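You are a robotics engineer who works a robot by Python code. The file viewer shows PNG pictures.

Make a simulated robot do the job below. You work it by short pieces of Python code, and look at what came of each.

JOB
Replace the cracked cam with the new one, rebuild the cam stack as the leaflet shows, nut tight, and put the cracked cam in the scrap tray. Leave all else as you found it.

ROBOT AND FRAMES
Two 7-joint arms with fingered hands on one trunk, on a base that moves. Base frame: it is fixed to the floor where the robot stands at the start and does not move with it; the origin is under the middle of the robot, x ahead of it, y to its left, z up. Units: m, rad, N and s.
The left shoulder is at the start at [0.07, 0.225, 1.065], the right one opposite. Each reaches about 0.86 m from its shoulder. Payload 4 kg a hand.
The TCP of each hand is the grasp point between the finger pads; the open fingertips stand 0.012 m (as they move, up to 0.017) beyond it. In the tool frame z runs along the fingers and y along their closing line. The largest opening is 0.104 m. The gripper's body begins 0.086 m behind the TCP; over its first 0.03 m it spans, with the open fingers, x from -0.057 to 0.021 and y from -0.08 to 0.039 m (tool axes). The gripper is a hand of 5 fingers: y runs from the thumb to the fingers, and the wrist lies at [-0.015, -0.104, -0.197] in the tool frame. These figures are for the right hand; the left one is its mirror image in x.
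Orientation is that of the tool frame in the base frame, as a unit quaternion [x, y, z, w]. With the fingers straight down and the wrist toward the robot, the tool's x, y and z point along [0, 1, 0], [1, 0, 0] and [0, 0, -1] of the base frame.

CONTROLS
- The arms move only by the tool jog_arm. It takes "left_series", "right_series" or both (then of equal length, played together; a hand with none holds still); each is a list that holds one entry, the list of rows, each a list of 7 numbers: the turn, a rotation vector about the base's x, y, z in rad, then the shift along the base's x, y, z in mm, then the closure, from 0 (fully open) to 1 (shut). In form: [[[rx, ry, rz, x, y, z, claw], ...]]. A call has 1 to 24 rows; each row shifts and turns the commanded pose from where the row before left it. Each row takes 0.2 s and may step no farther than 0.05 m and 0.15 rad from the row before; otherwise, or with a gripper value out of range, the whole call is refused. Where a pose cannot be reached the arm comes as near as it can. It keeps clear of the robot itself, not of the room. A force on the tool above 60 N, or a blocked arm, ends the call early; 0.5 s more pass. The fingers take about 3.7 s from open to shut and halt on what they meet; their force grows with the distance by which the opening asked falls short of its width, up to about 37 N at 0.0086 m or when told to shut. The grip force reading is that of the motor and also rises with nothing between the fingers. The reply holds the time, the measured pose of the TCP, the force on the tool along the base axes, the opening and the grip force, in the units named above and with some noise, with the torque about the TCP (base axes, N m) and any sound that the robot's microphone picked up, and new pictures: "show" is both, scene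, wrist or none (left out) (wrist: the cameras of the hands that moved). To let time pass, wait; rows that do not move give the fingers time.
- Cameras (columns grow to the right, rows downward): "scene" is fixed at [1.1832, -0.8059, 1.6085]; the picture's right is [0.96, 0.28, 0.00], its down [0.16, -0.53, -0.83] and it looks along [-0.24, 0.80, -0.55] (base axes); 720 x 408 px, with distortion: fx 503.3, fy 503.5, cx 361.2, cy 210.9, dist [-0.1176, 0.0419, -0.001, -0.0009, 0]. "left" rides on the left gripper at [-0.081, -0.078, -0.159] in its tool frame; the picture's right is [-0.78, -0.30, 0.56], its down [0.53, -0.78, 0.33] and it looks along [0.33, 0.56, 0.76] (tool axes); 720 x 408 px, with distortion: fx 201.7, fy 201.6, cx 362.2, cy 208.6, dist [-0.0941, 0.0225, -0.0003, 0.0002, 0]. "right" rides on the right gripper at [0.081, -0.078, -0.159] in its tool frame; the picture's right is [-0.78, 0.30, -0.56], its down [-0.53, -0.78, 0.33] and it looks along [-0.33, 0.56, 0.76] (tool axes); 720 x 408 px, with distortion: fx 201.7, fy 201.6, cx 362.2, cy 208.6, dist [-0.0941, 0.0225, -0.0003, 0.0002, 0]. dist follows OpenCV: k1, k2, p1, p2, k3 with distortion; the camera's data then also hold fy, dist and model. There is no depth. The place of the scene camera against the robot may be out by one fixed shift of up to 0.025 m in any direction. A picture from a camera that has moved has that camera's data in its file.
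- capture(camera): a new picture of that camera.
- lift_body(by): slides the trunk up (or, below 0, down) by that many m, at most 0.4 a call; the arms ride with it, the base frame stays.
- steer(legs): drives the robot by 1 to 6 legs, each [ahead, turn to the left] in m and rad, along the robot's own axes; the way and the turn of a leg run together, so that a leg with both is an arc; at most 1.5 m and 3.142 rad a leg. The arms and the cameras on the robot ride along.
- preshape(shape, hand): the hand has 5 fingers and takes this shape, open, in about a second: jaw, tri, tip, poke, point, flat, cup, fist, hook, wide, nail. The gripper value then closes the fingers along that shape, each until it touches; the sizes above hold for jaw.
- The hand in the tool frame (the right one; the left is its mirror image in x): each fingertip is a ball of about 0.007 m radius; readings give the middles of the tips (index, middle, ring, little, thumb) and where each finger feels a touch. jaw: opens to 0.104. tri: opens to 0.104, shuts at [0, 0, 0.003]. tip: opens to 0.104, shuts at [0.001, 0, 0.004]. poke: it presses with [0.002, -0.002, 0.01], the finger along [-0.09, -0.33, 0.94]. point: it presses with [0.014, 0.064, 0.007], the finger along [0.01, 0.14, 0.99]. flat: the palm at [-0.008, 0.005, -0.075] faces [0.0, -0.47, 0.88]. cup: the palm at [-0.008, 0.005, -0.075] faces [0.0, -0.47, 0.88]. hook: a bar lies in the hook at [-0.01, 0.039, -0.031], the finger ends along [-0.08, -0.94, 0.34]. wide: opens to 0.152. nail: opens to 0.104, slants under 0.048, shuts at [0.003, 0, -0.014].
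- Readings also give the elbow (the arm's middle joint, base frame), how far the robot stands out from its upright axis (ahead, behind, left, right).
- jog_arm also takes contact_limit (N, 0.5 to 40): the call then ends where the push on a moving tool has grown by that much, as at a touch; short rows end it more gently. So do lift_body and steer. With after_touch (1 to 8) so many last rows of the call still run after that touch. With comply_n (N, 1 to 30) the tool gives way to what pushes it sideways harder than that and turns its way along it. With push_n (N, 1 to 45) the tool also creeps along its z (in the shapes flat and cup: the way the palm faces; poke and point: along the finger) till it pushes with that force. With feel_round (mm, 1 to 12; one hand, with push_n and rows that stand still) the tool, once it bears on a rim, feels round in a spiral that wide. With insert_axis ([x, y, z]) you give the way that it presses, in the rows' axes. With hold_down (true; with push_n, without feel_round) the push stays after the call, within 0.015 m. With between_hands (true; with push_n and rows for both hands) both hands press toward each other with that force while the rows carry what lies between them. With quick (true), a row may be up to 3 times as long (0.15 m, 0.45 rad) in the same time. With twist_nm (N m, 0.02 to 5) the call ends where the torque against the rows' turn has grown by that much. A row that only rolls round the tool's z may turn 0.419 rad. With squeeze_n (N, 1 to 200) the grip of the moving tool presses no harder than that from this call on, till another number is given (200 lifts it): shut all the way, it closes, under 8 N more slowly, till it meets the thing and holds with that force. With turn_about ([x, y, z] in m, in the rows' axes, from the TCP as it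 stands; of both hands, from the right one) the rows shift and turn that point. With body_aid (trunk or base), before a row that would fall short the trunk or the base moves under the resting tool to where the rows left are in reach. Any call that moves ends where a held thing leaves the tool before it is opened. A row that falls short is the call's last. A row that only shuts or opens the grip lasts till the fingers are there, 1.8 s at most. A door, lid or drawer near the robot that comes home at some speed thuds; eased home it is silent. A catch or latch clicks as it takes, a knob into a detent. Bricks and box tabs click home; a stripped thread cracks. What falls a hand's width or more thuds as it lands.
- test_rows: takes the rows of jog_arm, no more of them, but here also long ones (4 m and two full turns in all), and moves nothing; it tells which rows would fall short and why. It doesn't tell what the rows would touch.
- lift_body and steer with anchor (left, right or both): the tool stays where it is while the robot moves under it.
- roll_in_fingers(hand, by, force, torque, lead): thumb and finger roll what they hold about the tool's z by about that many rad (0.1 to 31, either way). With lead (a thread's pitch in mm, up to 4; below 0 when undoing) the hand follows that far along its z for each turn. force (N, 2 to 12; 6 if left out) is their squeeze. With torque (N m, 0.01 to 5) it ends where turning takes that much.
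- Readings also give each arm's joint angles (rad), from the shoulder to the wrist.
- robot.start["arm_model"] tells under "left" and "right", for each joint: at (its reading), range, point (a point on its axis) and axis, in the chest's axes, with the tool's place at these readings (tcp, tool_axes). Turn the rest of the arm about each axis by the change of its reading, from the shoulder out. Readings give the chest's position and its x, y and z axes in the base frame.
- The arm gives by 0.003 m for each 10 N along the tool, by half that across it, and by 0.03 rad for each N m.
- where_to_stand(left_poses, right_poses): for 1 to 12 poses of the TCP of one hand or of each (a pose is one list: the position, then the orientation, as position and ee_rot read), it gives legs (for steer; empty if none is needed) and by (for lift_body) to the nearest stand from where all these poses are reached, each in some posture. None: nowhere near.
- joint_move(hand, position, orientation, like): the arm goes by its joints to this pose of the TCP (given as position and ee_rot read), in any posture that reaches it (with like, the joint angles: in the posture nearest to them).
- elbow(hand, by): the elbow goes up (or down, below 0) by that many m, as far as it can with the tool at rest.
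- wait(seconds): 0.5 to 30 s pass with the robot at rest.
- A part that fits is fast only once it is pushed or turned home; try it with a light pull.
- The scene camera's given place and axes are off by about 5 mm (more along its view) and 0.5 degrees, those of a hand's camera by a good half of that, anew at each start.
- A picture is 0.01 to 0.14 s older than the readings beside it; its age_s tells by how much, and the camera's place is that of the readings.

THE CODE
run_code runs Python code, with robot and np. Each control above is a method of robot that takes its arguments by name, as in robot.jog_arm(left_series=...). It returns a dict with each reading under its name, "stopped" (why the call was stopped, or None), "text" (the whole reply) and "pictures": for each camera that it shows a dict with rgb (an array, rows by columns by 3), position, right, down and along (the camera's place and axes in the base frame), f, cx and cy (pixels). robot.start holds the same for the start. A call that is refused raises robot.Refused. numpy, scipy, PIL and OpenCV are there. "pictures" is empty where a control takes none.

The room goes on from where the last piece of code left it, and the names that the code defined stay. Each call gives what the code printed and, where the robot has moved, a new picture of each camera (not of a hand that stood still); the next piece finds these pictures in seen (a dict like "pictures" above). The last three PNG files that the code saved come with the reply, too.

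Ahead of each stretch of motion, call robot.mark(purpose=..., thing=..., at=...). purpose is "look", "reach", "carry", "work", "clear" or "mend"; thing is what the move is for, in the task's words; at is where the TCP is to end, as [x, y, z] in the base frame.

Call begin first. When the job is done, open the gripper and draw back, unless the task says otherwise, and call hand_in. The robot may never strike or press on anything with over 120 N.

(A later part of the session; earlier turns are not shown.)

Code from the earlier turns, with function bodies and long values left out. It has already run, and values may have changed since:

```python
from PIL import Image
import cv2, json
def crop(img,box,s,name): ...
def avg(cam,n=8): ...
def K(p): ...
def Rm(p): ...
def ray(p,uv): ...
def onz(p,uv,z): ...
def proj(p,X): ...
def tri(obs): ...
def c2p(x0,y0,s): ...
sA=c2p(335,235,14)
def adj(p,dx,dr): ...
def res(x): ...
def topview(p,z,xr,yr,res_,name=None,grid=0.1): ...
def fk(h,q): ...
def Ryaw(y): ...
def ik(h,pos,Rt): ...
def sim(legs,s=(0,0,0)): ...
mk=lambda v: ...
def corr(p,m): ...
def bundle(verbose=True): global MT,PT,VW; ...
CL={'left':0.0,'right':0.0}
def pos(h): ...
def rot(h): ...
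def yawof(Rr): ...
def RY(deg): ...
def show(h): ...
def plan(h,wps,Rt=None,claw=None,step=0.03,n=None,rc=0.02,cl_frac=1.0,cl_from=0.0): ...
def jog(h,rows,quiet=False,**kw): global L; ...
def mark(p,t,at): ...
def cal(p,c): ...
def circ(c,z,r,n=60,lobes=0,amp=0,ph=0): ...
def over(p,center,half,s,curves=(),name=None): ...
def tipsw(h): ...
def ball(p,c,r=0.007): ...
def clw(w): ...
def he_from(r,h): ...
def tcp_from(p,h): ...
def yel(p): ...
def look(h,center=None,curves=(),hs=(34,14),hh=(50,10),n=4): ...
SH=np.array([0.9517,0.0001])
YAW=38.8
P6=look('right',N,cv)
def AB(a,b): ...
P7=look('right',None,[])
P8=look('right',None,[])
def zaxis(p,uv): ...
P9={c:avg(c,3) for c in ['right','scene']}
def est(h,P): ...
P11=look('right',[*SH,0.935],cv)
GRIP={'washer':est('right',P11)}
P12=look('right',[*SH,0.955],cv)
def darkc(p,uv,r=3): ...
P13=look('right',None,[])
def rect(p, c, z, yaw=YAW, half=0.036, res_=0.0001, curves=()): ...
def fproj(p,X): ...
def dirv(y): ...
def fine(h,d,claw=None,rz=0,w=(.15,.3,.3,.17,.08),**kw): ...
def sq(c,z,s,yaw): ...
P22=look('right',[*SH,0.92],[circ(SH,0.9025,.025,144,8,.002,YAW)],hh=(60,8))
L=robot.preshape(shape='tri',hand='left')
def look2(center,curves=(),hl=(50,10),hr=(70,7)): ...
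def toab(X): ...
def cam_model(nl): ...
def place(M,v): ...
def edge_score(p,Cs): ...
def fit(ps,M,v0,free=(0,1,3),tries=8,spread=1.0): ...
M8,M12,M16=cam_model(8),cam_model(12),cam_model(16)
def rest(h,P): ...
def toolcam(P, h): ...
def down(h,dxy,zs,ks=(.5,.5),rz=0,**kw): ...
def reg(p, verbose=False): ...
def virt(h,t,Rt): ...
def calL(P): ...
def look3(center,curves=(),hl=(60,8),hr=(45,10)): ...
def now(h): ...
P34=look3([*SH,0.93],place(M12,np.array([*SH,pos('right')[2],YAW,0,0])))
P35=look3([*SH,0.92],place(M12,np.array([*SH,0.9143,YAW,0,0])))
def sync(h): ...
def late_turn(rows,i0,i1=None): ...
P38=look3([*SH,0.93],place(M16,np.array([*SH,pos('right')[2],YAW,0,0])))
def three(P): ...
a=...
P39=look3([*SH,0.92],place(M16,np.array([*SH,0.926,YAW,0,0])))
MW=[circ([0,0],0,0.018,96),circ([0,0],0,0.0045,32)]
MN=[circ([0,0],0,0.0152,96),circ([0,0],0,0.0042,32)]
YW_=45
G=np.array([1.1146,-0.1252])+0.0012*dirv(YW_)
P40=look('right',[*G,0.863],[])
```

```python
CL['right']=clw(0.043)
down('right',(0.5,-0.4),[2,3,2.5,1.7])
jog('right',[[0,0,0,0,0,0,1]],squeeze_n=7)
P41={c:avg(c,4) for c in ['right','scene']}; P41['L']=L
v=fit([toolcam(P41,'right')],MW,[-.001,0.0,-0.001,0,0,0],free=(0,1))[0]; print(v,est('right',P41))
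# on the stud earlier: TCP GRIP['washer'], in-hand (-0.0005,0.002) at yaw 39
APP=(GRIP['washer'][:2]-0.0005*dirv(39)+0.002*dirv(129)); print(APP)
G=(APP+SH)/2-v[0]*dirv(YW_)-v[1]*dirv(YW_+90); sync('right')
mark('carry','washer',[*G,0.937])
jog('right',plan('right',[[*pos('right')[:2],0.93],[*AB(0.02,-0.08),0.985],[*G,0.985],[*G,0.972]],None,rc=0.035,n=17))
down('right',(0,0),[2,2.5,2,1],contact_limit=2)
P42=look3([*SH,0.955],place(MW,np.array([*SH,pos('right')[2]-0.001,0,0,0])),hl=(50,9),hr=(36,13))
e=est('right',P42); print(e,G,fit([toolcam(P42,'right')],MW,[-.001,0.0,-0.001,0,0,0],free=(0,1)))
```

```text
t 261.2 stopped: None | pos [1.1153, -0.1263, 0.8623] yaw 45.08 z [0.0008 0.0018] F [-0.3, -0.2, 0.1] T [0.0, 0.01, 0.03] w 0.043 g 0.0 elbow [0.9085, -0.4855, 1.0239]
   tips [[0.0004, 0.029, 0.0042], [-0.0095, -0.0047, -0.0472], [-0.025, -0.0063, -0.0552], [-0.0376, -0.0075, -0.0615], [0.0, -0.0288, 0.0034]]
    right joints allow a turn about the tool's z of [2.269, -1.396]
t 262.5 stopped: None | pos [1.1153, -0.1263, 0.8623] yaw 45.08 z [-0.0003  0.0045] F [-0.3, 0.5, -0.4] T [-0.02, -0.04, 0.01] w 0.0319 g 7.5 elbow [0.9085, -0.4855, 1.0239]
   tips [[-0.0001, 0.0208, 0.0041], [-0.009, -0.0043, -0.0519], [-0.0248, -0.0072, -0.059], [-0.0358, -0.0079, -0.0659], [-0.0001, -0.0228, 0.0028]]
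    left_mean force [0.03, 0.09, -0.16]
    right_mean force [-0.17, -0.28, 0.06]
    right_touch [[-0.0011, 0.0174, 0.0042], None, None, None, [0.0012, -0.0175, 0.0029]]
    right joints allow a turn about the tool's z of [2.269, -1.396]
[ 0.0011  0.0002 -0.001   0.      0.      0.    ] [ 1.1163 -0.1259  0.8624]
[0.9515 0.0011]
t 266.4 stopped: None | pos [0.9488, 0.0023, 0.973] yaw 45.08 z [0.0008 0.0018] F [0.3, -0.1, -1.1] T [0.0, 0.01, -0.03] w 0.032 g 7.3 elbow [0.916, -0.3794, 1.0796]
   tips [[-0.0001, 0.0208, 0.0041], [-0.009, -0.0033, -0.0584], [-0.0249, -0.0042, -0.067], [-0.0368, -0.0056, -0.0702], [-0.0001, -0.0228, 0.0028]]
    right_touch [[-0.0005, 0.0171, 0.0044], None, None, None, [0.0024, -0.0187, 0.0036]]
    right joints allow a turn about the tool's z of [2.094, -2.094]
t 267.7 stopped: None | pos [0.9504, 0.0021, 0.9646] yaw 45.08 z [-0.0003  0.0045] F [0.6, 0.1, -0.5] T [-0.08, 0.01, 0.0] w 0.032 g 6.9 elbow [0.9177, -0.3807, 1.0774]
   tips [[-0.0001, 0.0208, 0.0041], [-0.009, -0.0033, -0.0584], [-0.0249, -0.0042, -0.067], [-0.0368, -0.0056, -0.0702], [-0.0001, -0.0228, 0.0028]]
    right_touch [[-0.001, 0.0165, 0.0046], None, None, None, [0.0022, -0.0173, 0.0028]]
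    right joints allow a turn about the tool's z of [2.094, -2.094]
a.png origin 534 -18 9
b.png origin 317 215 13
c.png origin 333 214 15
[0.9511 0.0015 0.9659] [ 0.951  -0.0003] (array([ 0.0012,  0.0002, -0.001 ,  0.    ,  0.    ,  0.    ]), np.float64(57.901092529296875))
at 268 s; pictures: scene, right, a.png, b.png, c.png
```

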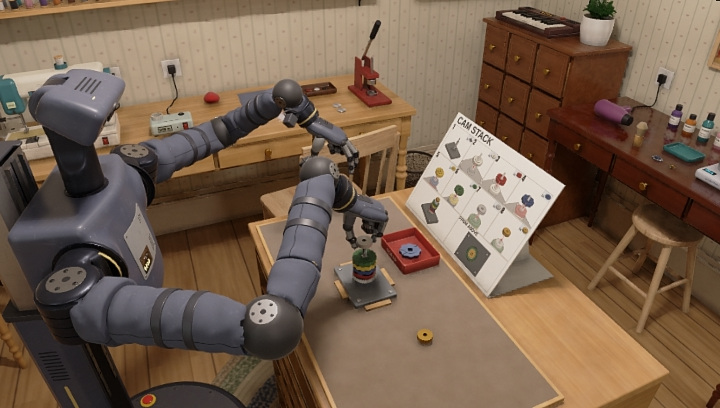

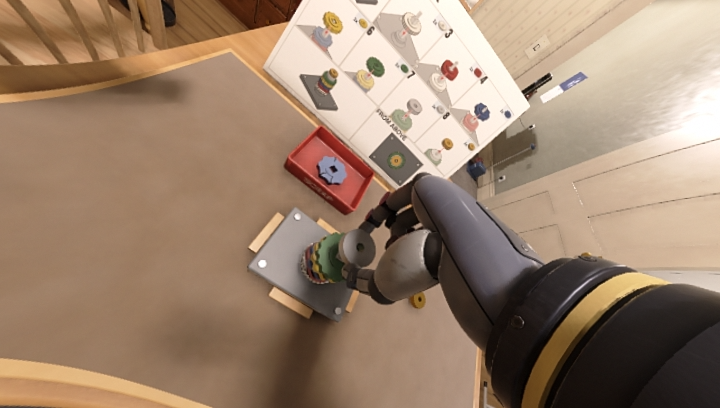

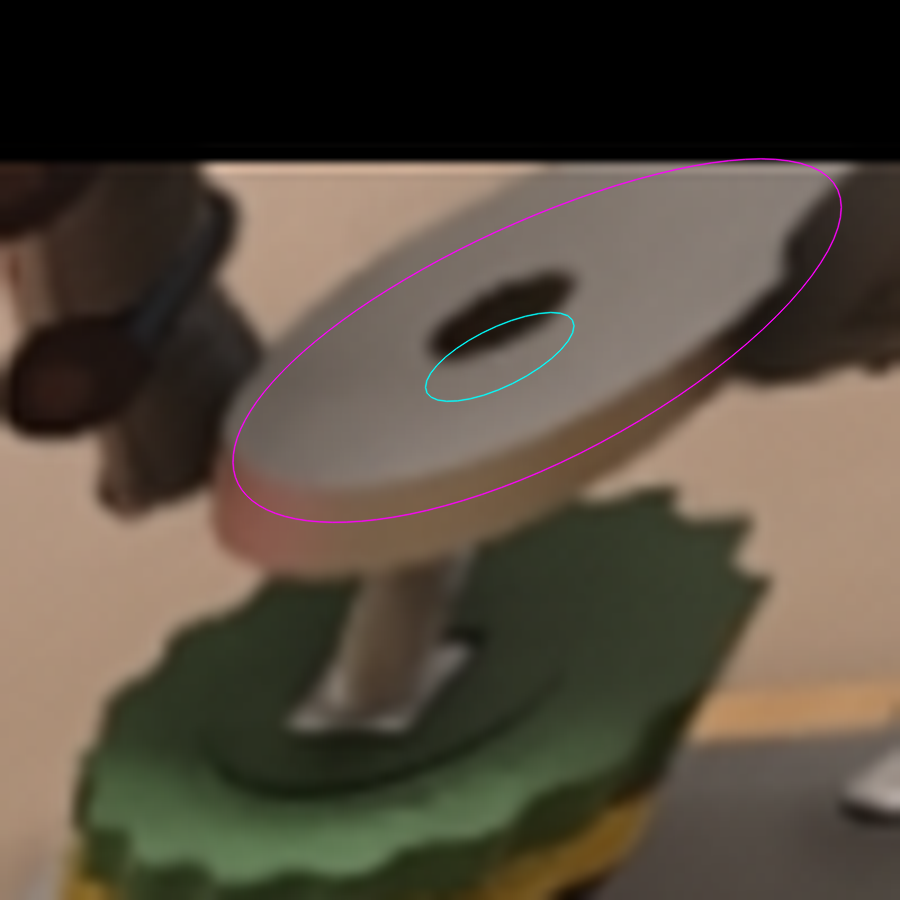

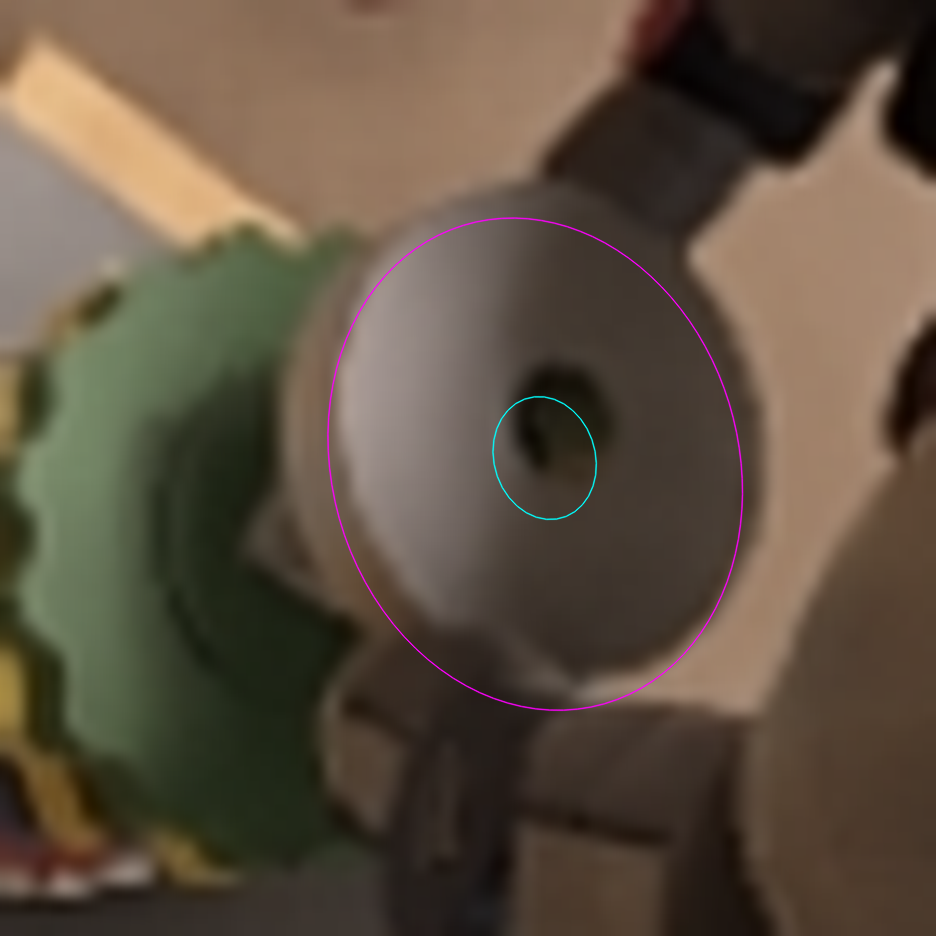

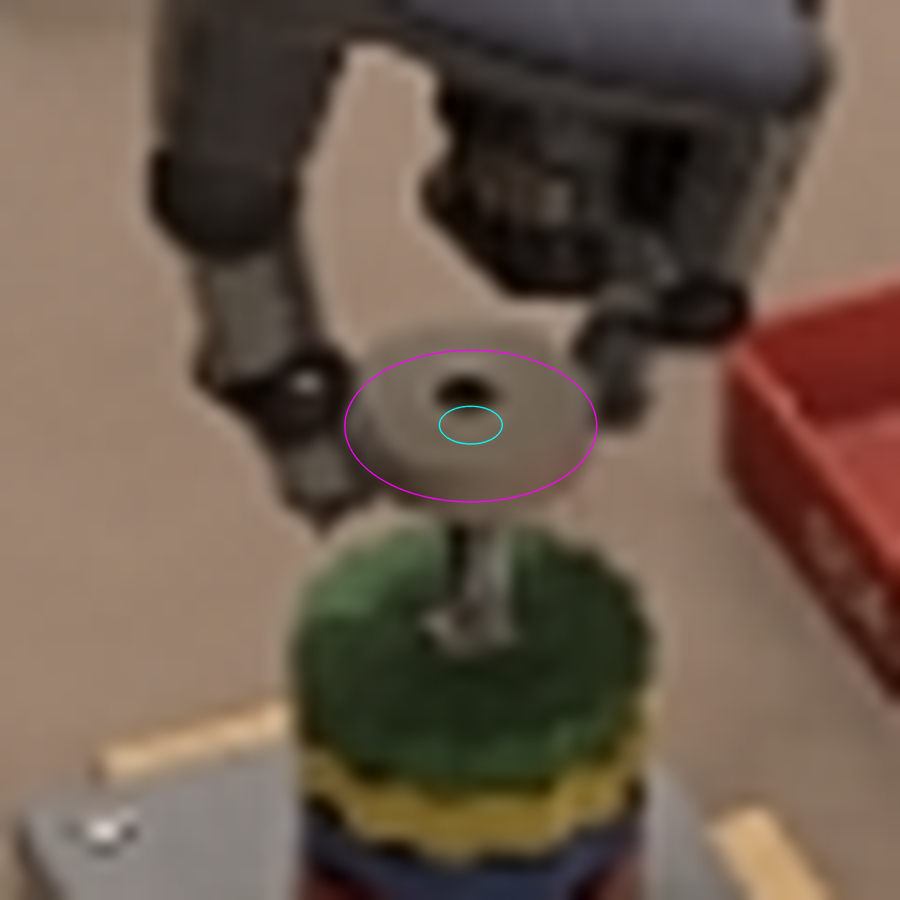

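```python
def aim(p,X,uv):
    # turn the camera slightly so that X falls on uv
    o,d=ray(p,uv); t=np.array(X)-o; t/=np.linalg.norm(t); return adj(p,np.zeros(3),np.cross(d,t))
ST=np.array([*SH,0.951])
uL=c2p(513,5,8)(568,236); print(uL,c2p(523,13,10)(603,228),fproj(calL(P39),ST), c2p(513,5,8)(508,427),fproj(calL(P39),[*SH,0.9275]))
print(fproj(VW['s0'],ST),sA(413,170))
def hole3(P,z0):
    pl=aim(calL(P),ST,uL); ps=cal(P['scene'],'scene'); pr=cal(P['right'],'right')
    obs=[]
    for p in (pl,pr,ps):
        v=fit([p],[circ([0,0],0,0.0043,32)],[*SH,z0,0,0,0],free=(0,1),spread=1.5,tries=12)[0]; obs.append((p,fproj(p,v[:3])[0])); print('  ',((v[:2]-SH)*1000).round(1))
    X,e=tri(obs); print('all',((X-ST)*1000).round(1),e)
    X2,e=tri([obs[0],obs[2]]); print('left+scene',((X2-ST)*1000).round(1),e)
    reg(pr,True)
    return X
X=hole3(P42,0.9665)
reg(cal(P39['right'],'right'),True);reg(cal(P35['right'],'right'),True);
```

```text
[583.5  34. ] [582.8  35.3] [[583.063  36.16 ]] [576.     57.875] [[575.0884  59.2169]]
[[363.8582 246.4651]] [364.     246.6429]
   [-0.7  1.4]
   [0.5 1.9]
   [-1.5  2.5]
all [-1.   1.7 16.3] [array([-0.1, -0.5]), array([-0.7,  0.4]), array([ 0.1, -0.1])]
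left+scene [-1.3  1.8 16. ] [array([-0., -0.]), array([-0.,  0.])]
[('near_left', array([1.1, 0.2]), np.float64(12.3)), ('far_left', array([1.6, 0.5]), np.float64(11.7)), ('far_right', array([ 3.6, -4.3]), np.float64(7.3)), ('near_right', array([ 1.6, -0.8]), np.float64(15.0))]
[('near_left', array([0.8, 0.1]), np.float64(12.0)), ('far_left', array([0.7, 0.5]), np.float64(11.0)), ('far_right', array([ 3.5, -3. ]), np.float64(10.0)), ('near_right', array([ 1. , -0.6]), np.float64(13.5))]
[('near_left', array([0.4, 1.1]), np.float64(12.0)), ('far_left', array([0.7, 1.2]), np.float64(11.1)), ('far_right', array([2.5, 4.6]), np.float64(11.7)), ('near_right', array([0.8, 0.4]), np.float64(16.5))]
at 268 s; pictures: none, as the robot has not moved
```

```python
down('right',(0.8,-1.4),[1.5,2,1.5,0.7],ks=(.4,.4,.2),contact_limit=2)
P43=look3([*SH,0.955],place(MW,np.array([*SH,pos('right')[2]+0.0015,0,0,0])),hl=(50,9),hr=(36,13))
print(est('right',P43)); X=hole3(P43,0.9615)
```

```text
t 268.8 stopped: None | pos [0.952, 0.001, 0.9589] yaw 45.08 z [-0.0003  0.0045] F [0.8, 0.0, -1.6] T [0.01, -0.02, -0.02] w 0.032 g 7.3 elbow [0.9189, -0.3829, 1.0723]
   tips [[-0.0001, 0.0208, 0.0041], [-0.009, -0.0033, -0.0584], [-0.0249, -0.0042, -0.067], [-0.0368, -0.0056, -0.0702], [-0.0001, -0.0228, 0.0028]]
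    right_touch [[-0.0008, 0.0172, 0.0035], None, None, None, [0.0026, -0.0177, 0.002]]
    right joints allow a turn about the tool's z of [2.094, -2.094]
a.png origin 534 -18 9
b.png origin 321 212 13
c.png origin 333 214 15
[0.9521 0.0004 0.9593]
   [-1.2  1.7]
   [-1.   0.6]
   [0.5 0.9]
all [-0.1  1.   9.8] [array([-0. , -0.2]), array([ 0.2, -0.6]), array([-0.2,  0.2])]
left+scene [0.  1.3 9.9] [array([-0.5, -0.1]), array([-0.2,  0.1])]
[('near_left', array([ 0.2, -0.2]), np.float64(11.8)), ('far_left', array([0.5, 0.2]), np.float64(11.6)), ('far_right', array([ 14.2, -13.9]), np.float64(9.7)), ('near_right', array([ 0.1, -0.9]), np.float64(14.7))]
at 269 s; pictures: scene, right, a.png, b.png, c.png
```

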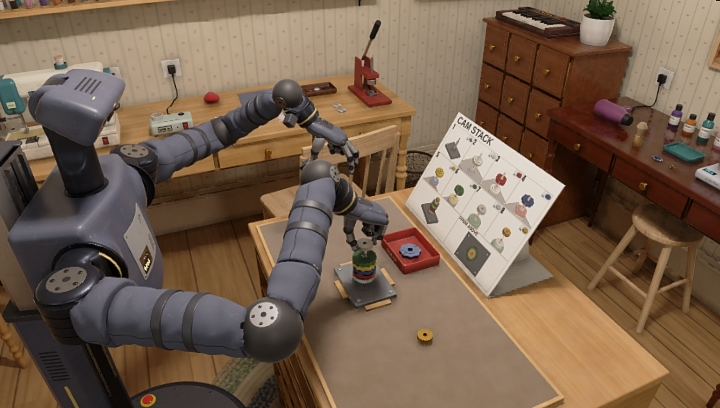

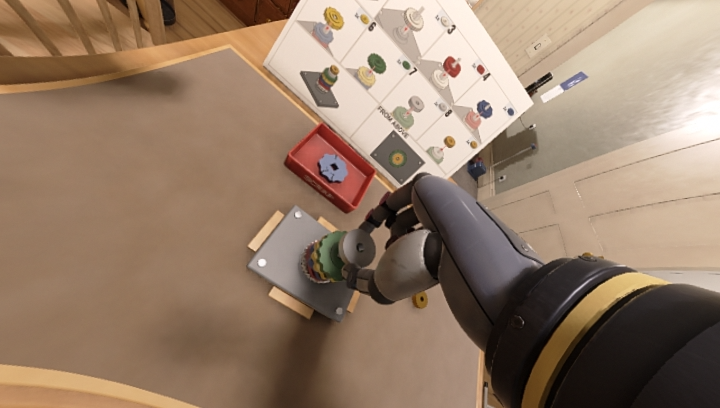

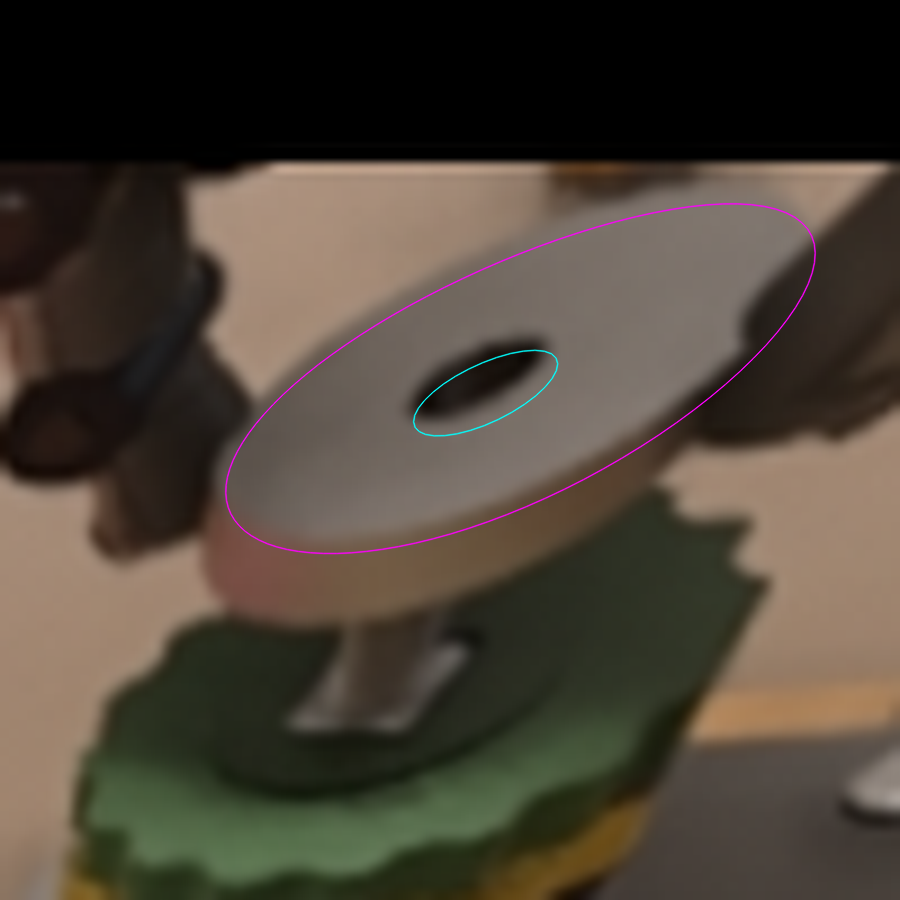

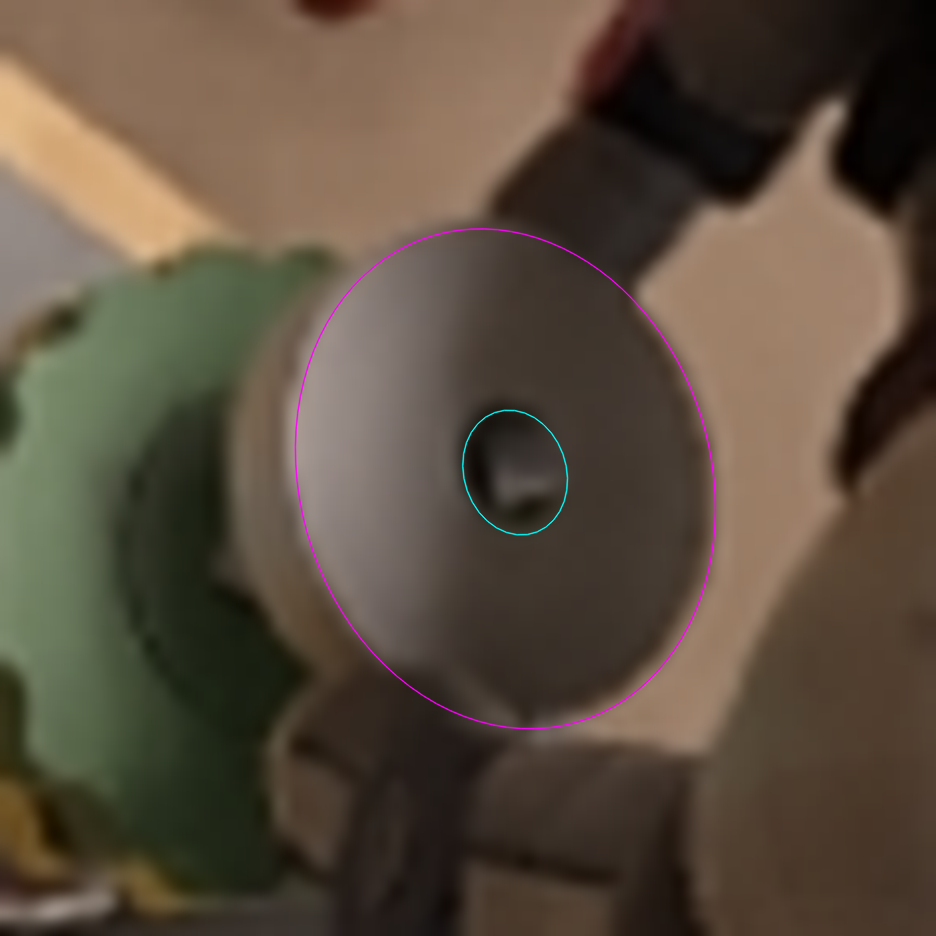

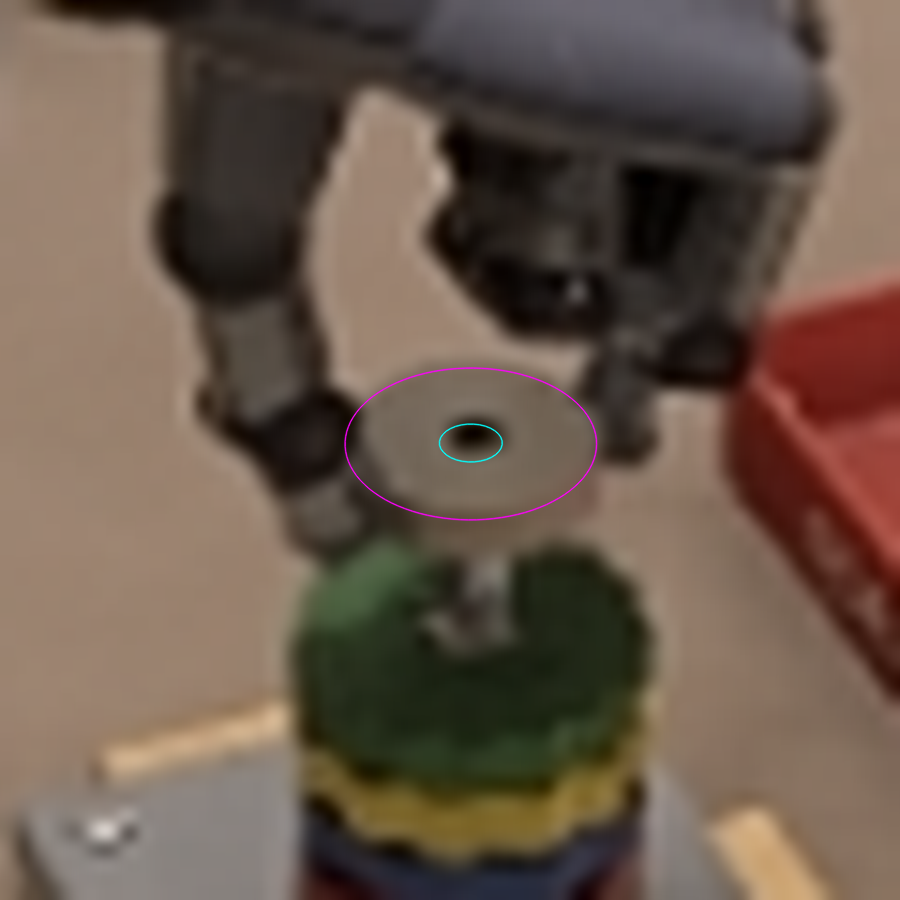

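```python
down('right',(0,-0.7),[0.4,0.8,1,1,1.2,1.5,2,3,3,3,2,1.5,1,1,1],ks=(.6,.4),contact_limit=2.5)
P44=look3([*SH,0.935],place(MW,np.array([*SH,0.936,0,0,0])),hl=(50,9),hr=(36,13))
print(est('right',P44))
```

```text
t 272.7 stopped: stopped in row 15 (right hand): the force on the tool changed by as much as was asked; the commanded pose now lies on the row's line, as far along as the tool got | pos [0.9501, -0.0, 0.9391] yaw 45.08 z [-0.0003  0.0045] F [-0.5, 0.1, 0.9] T [0.02, -0.01, 0.0] w 0.0315 g 6.6 elbow [0.9171, -0.3869, 1.0623]
   tips [[-0.0001, 0.0208, 0.0041], [-0.009, -0.0033, -0.0584], [-0.0249, -0.0042, -0.067], [-0.0368, -0.0056, -0.0702], [-0.0001, -0.0228, 0.0028]]
    right_touch [[-0.0003, 0.0181, 0.0052], None, None, None, [0.0016, -0.0182, 0.0026]]
    right joints allow a turn about the tool's z of [2.269, -2.269]
    stopped in row 15 (right hand) the force on the tool changed by as much as was asked; the commanded pose now lies on the row's line, as far along as the tool got
a.png origin 527 2 9
b.png origin 320 211 13
c.png origin 333 222 15
[ 0.9512 -0.001   0.939 ]
at 273 s; pictures: scene, right, a.png, b.png, c.png
```

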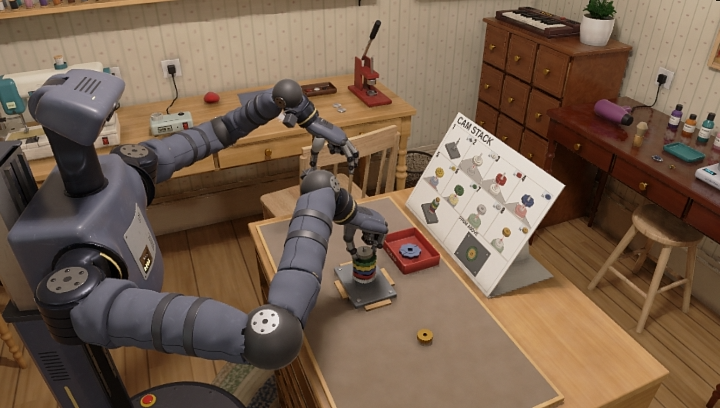

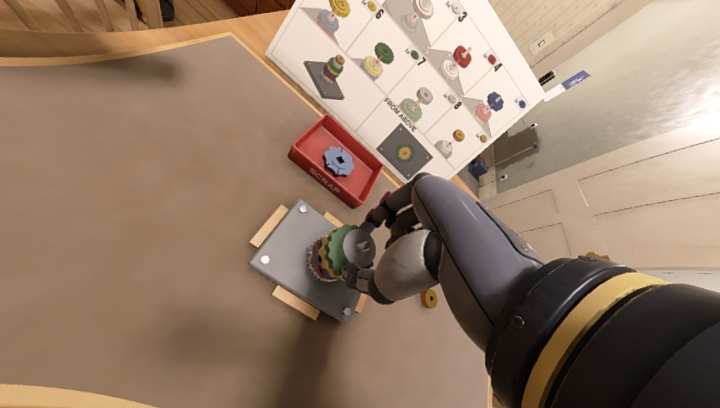

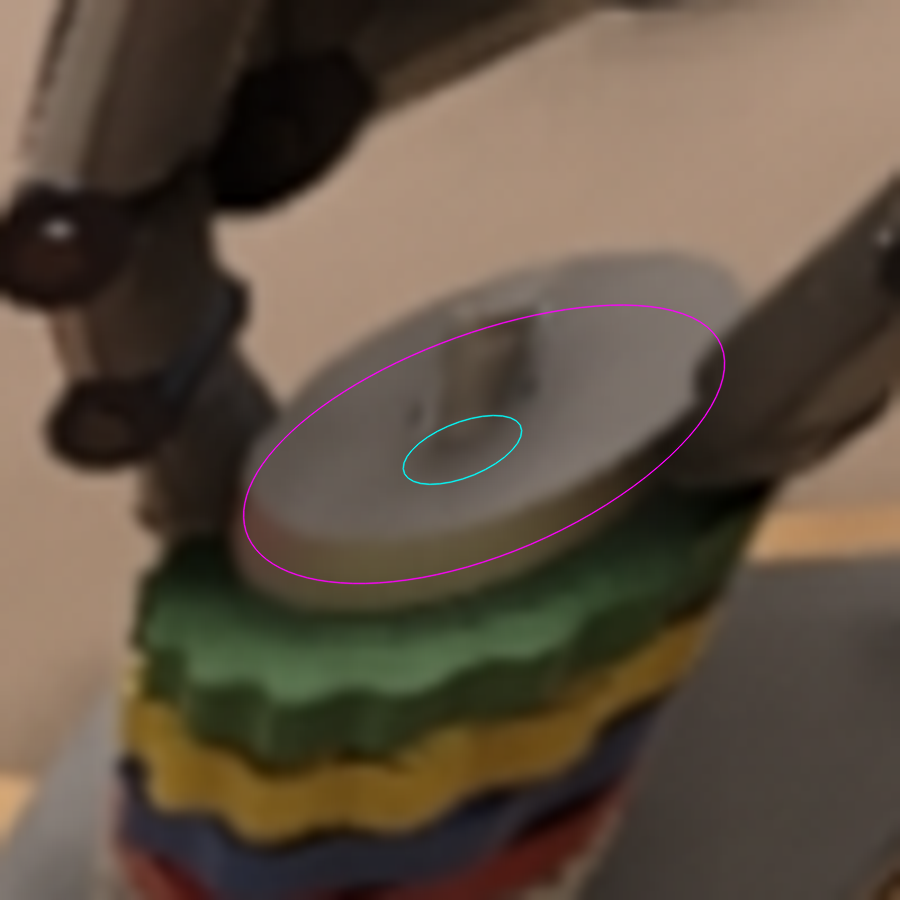

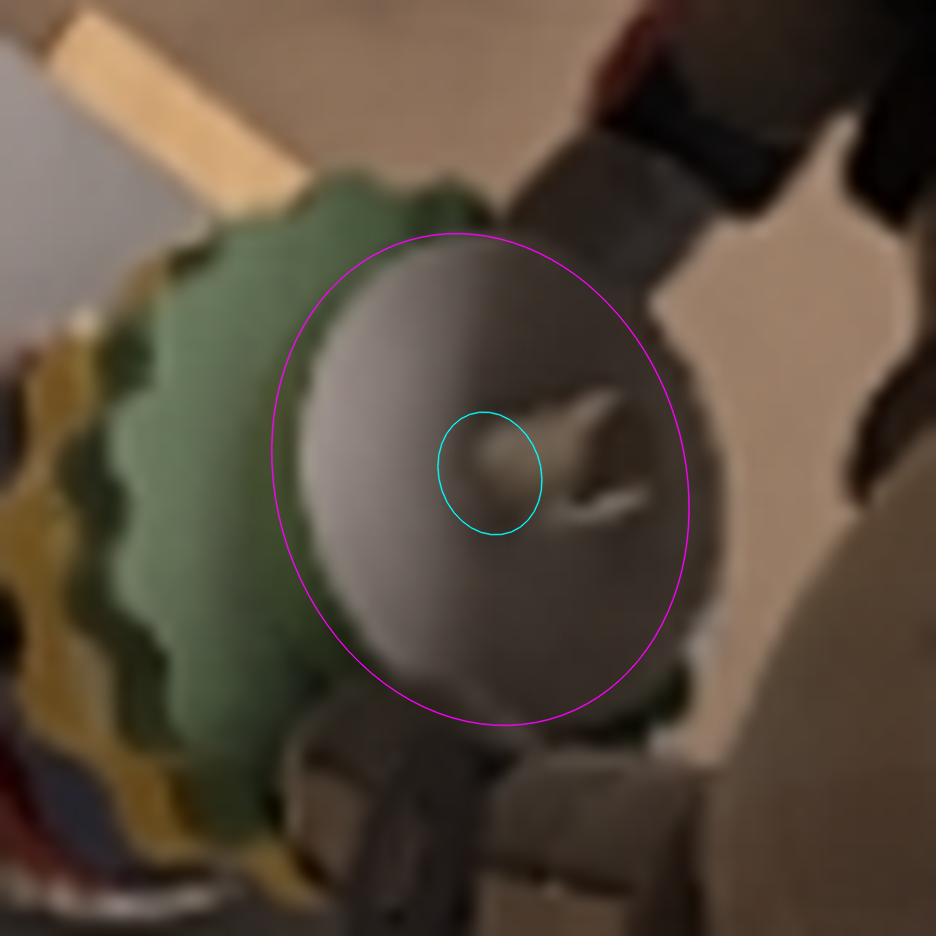

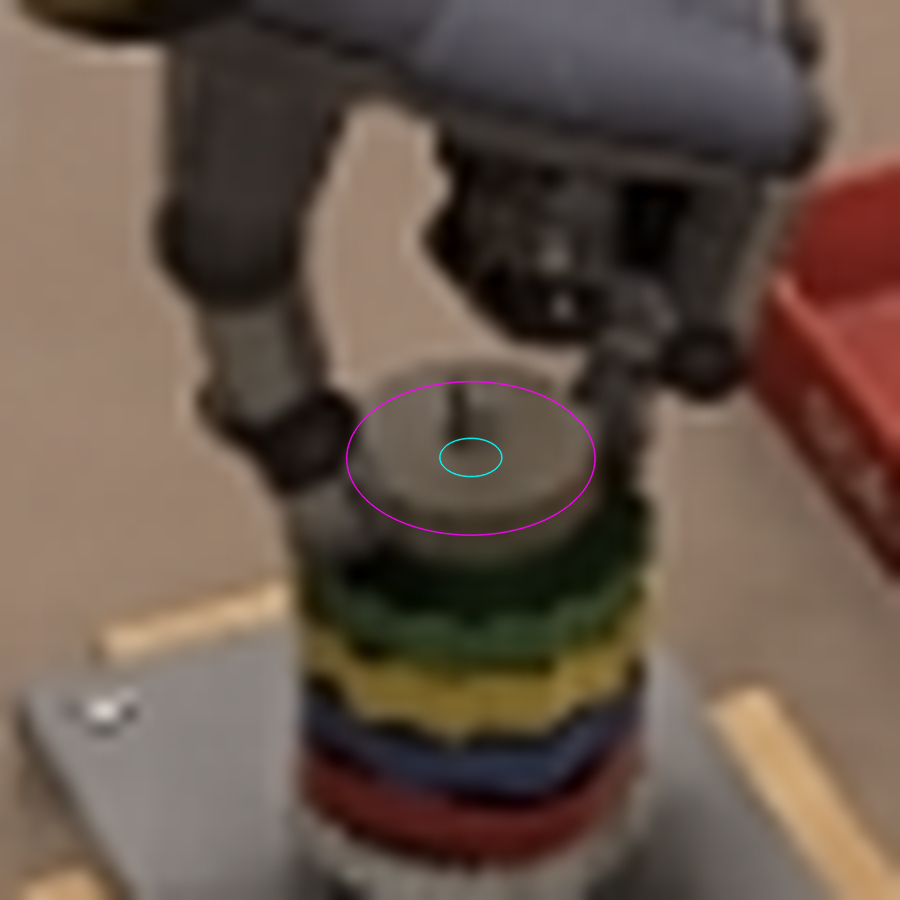

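```python
for p in [cal(P44['scene'],'scene'),cal(P44['right'],'right'),cal(P9['right'],'right')]: print(fit([p],MN,[1.1146,-0.1245,0.855,0,0,0],free=(0,1)))
for P in (P6,P7,P8): print(fit([toolcam(P,'right')],MN,[0,0,0.001,0,0,0],free=(0,1)))
mark('clear','washer',[*SH,0.975])
jog('right',[[0,0,0,0,0,0,clw(0.045)]],quiet=True); sync('right')
P45=look3([*SH,0.935],place(MW,np.array([*SH,0.937,0,0,0])),hl=(50,9),hr=(36,13))
print(fit([aim(calL(P45),ST,uL)],MW[:1],[*SH,0.937,0,0,0],free=(2,)))
a=np.hstack([cv2.resize(P['scene']['rgb'][232:292,339:389],None,fx=13,fy=13,interpolation=cv2.INTER_CUBIC) for P in (P11,P45)]); Image.fromarray(a).save('c.png')
```

```text
(array([ 1.1145, -0.1243,  0.855 ,  0.    ,  0.    ,  0.    ]), np.float64(83.8479232788086))
(array([ 1.1161, -0.1275,  0.855 ,  0.    ,  0.    ,  0.    ]), np.float64(75.32707977294922))
(array([ 1.115 , -0.1254,  0.855 ,  0.    ,  0.    ,  0.    ]), np.float64(63.303165435791016))
(array([ 0.0001, -0.0002,  0.001 ,  0.    ,  0.    ,  0.    ]), np.float64(87.25468444824219))
(array([ 0.    , -0.0002,  0.001 ,  0.    ,  0.    ,  0.    ]), np.float64(61.748783111572266))
(array([-0.0001, -0.0002,  0.001 ,  0.    ,  0.    ,  0.    ]), np.float64(62.016685485839844))
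a.png origin 527 2 9
b.png origin 320 211 13
c.png origin 333 222 15
(array([0.9517, 0.0001, 0.9356, 0.    , 0.    , 0.    ]), np.float64(35.76214599609375))
at 274 s; pictures: scene, right, a.png, b.png, c.png
```

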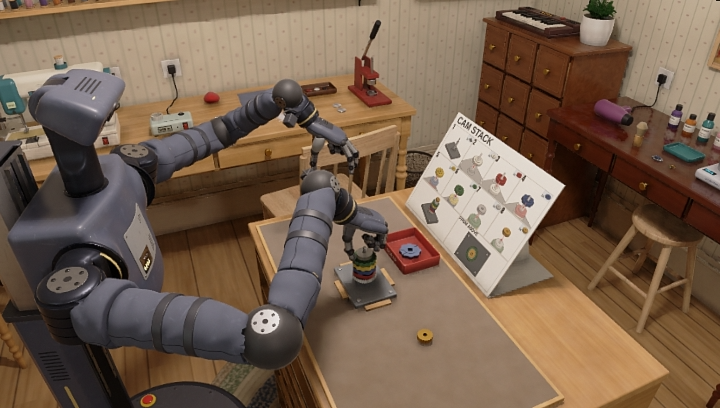

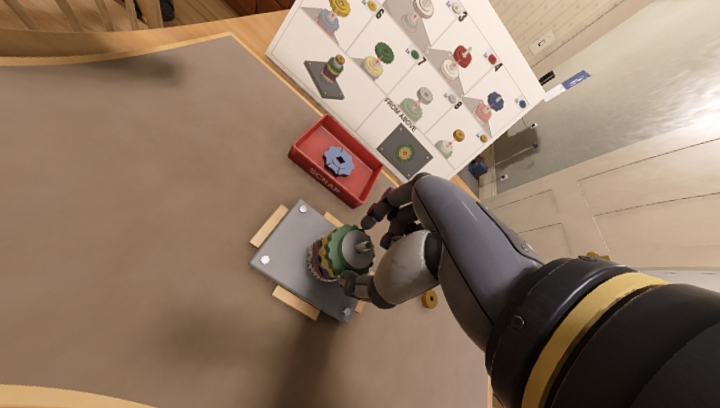

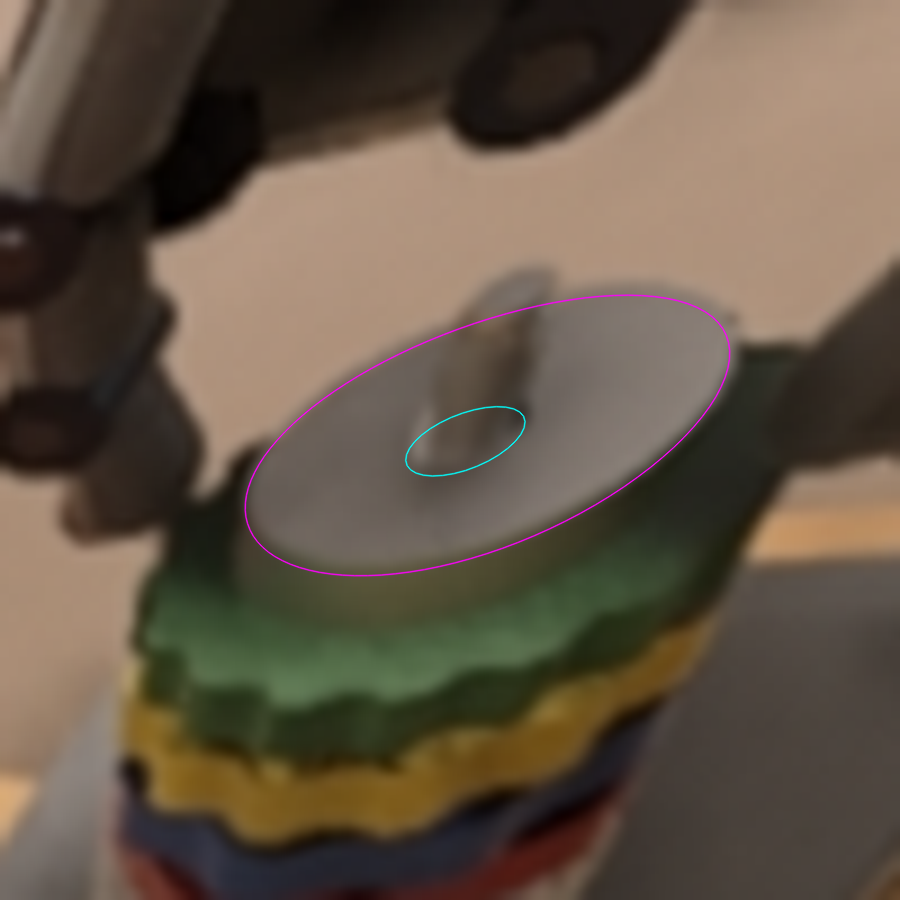

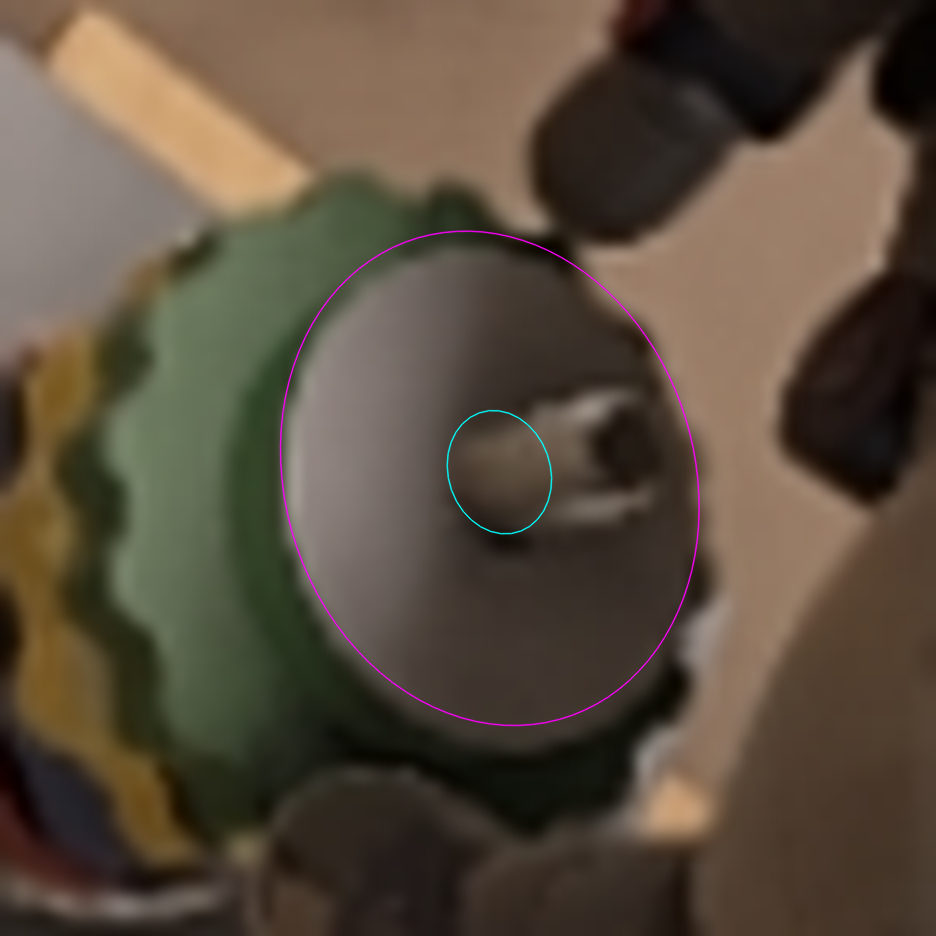

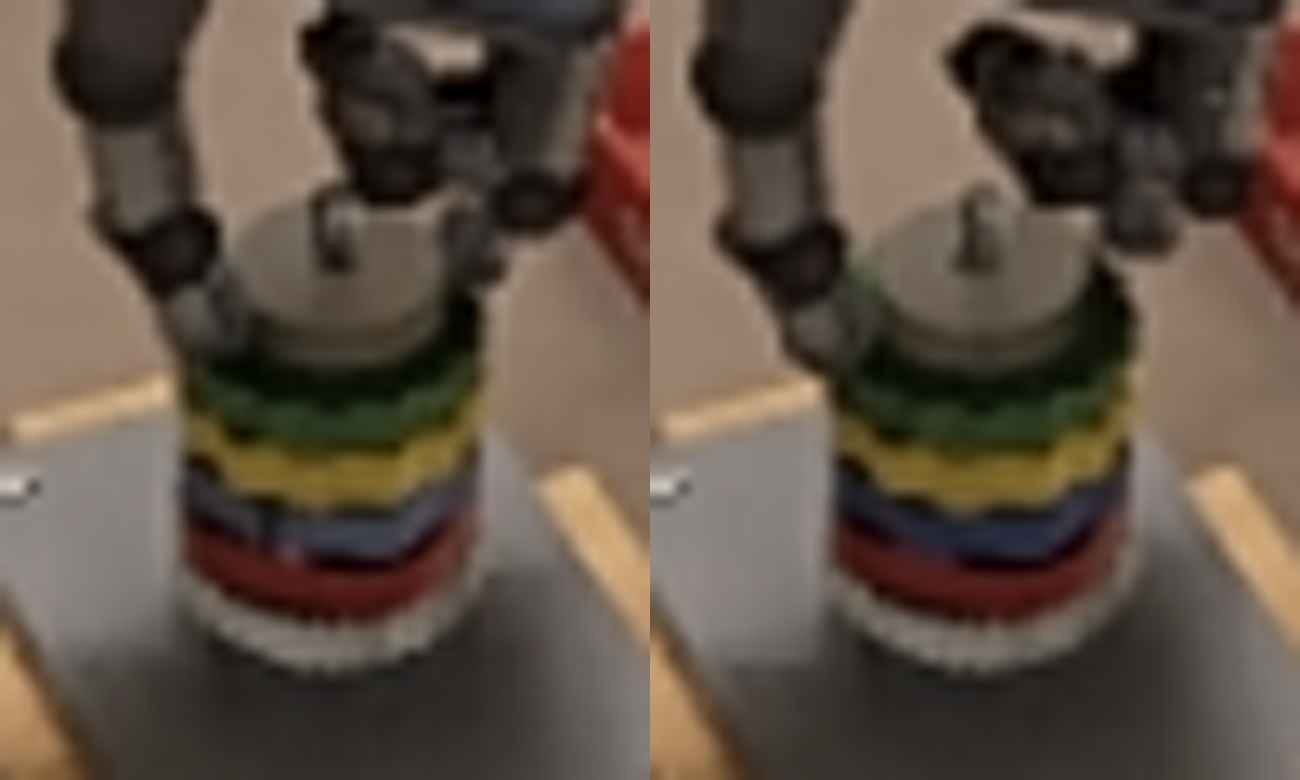

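```python
G=np.array([1.1152,-0.1250])
mark('reach','nut',[*G,0.856])
jog('right',plan('right',[[*pos('right')[:2],0.977],[*G,0.955],[*G,0.877]],RY(45),clw(0.042),rc=0.03,n=16,cl_from=0.35,cl_frac=0.85))
down('right',(0,0),[3,4,3,2],contact_limit=2)
P46=look('right',[*G,0.855],[]); print(est('right',P46),G,fit([toolcam(P46,'right')],MN,[0,0,0.856-est('right',P46)[2],0,0,0],free=(0,1)))
```

```text
t 277.9 stopped: None | pos [1.1145, -0.1241, 0.8772] yaw 45.08 z [-0.0011  0.0026] F [0.5, 0.8, 0.7] T [0.01, -0.03, 0.02] w 0.0444 g 0.0 elbow [0.9087, -0.4826, 1.0246]
   tips [[0.0004, 0.0293, 0.0044], [-0.0091, -0.0046, -0.0471], [-0.0261, -0.0068, -0.0548], [-0.0357, -0.0087, -0.063], [0.0005, -0.0301, 0.0032]]
    right joints allow a turn about the tool's z of [2.269, -1.396]
t 279.0 stopped: None | pos [1.1164, -0.1257, 0.865] yaw 45.08 z [0.0008 0.0018] F [-0.6, 0.2, -0.6] T [-0.03, 0.01, 0.02] w 0.0444 g 0.1 elbow [0.9085, -0.4838, 1.022]
   tips [[0.0004, 0.0293, 0.0044], [-0.0091, -0.0046, -0.0471], [-0.0261, -0.0068, -0.0548], [-0.0357, -0.0087, -0.063], [0.0005, -0.0301, 0.0032]]
    right joints allow a turn about the tool's z of [2.269, -1.396]
a.png origin 390 300 14
b.png origin 303 201 10
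[ 1.1167 -0.1251  0.8651] [ 1.1152 -0.125 ] (array([-0.0016,  0.0007, -0.0091,  0.    ,  0.    ,  0.    ]), np.float64(65.69934844970703))
at 279 s; pictures: scene, right, a.png, b.png
```

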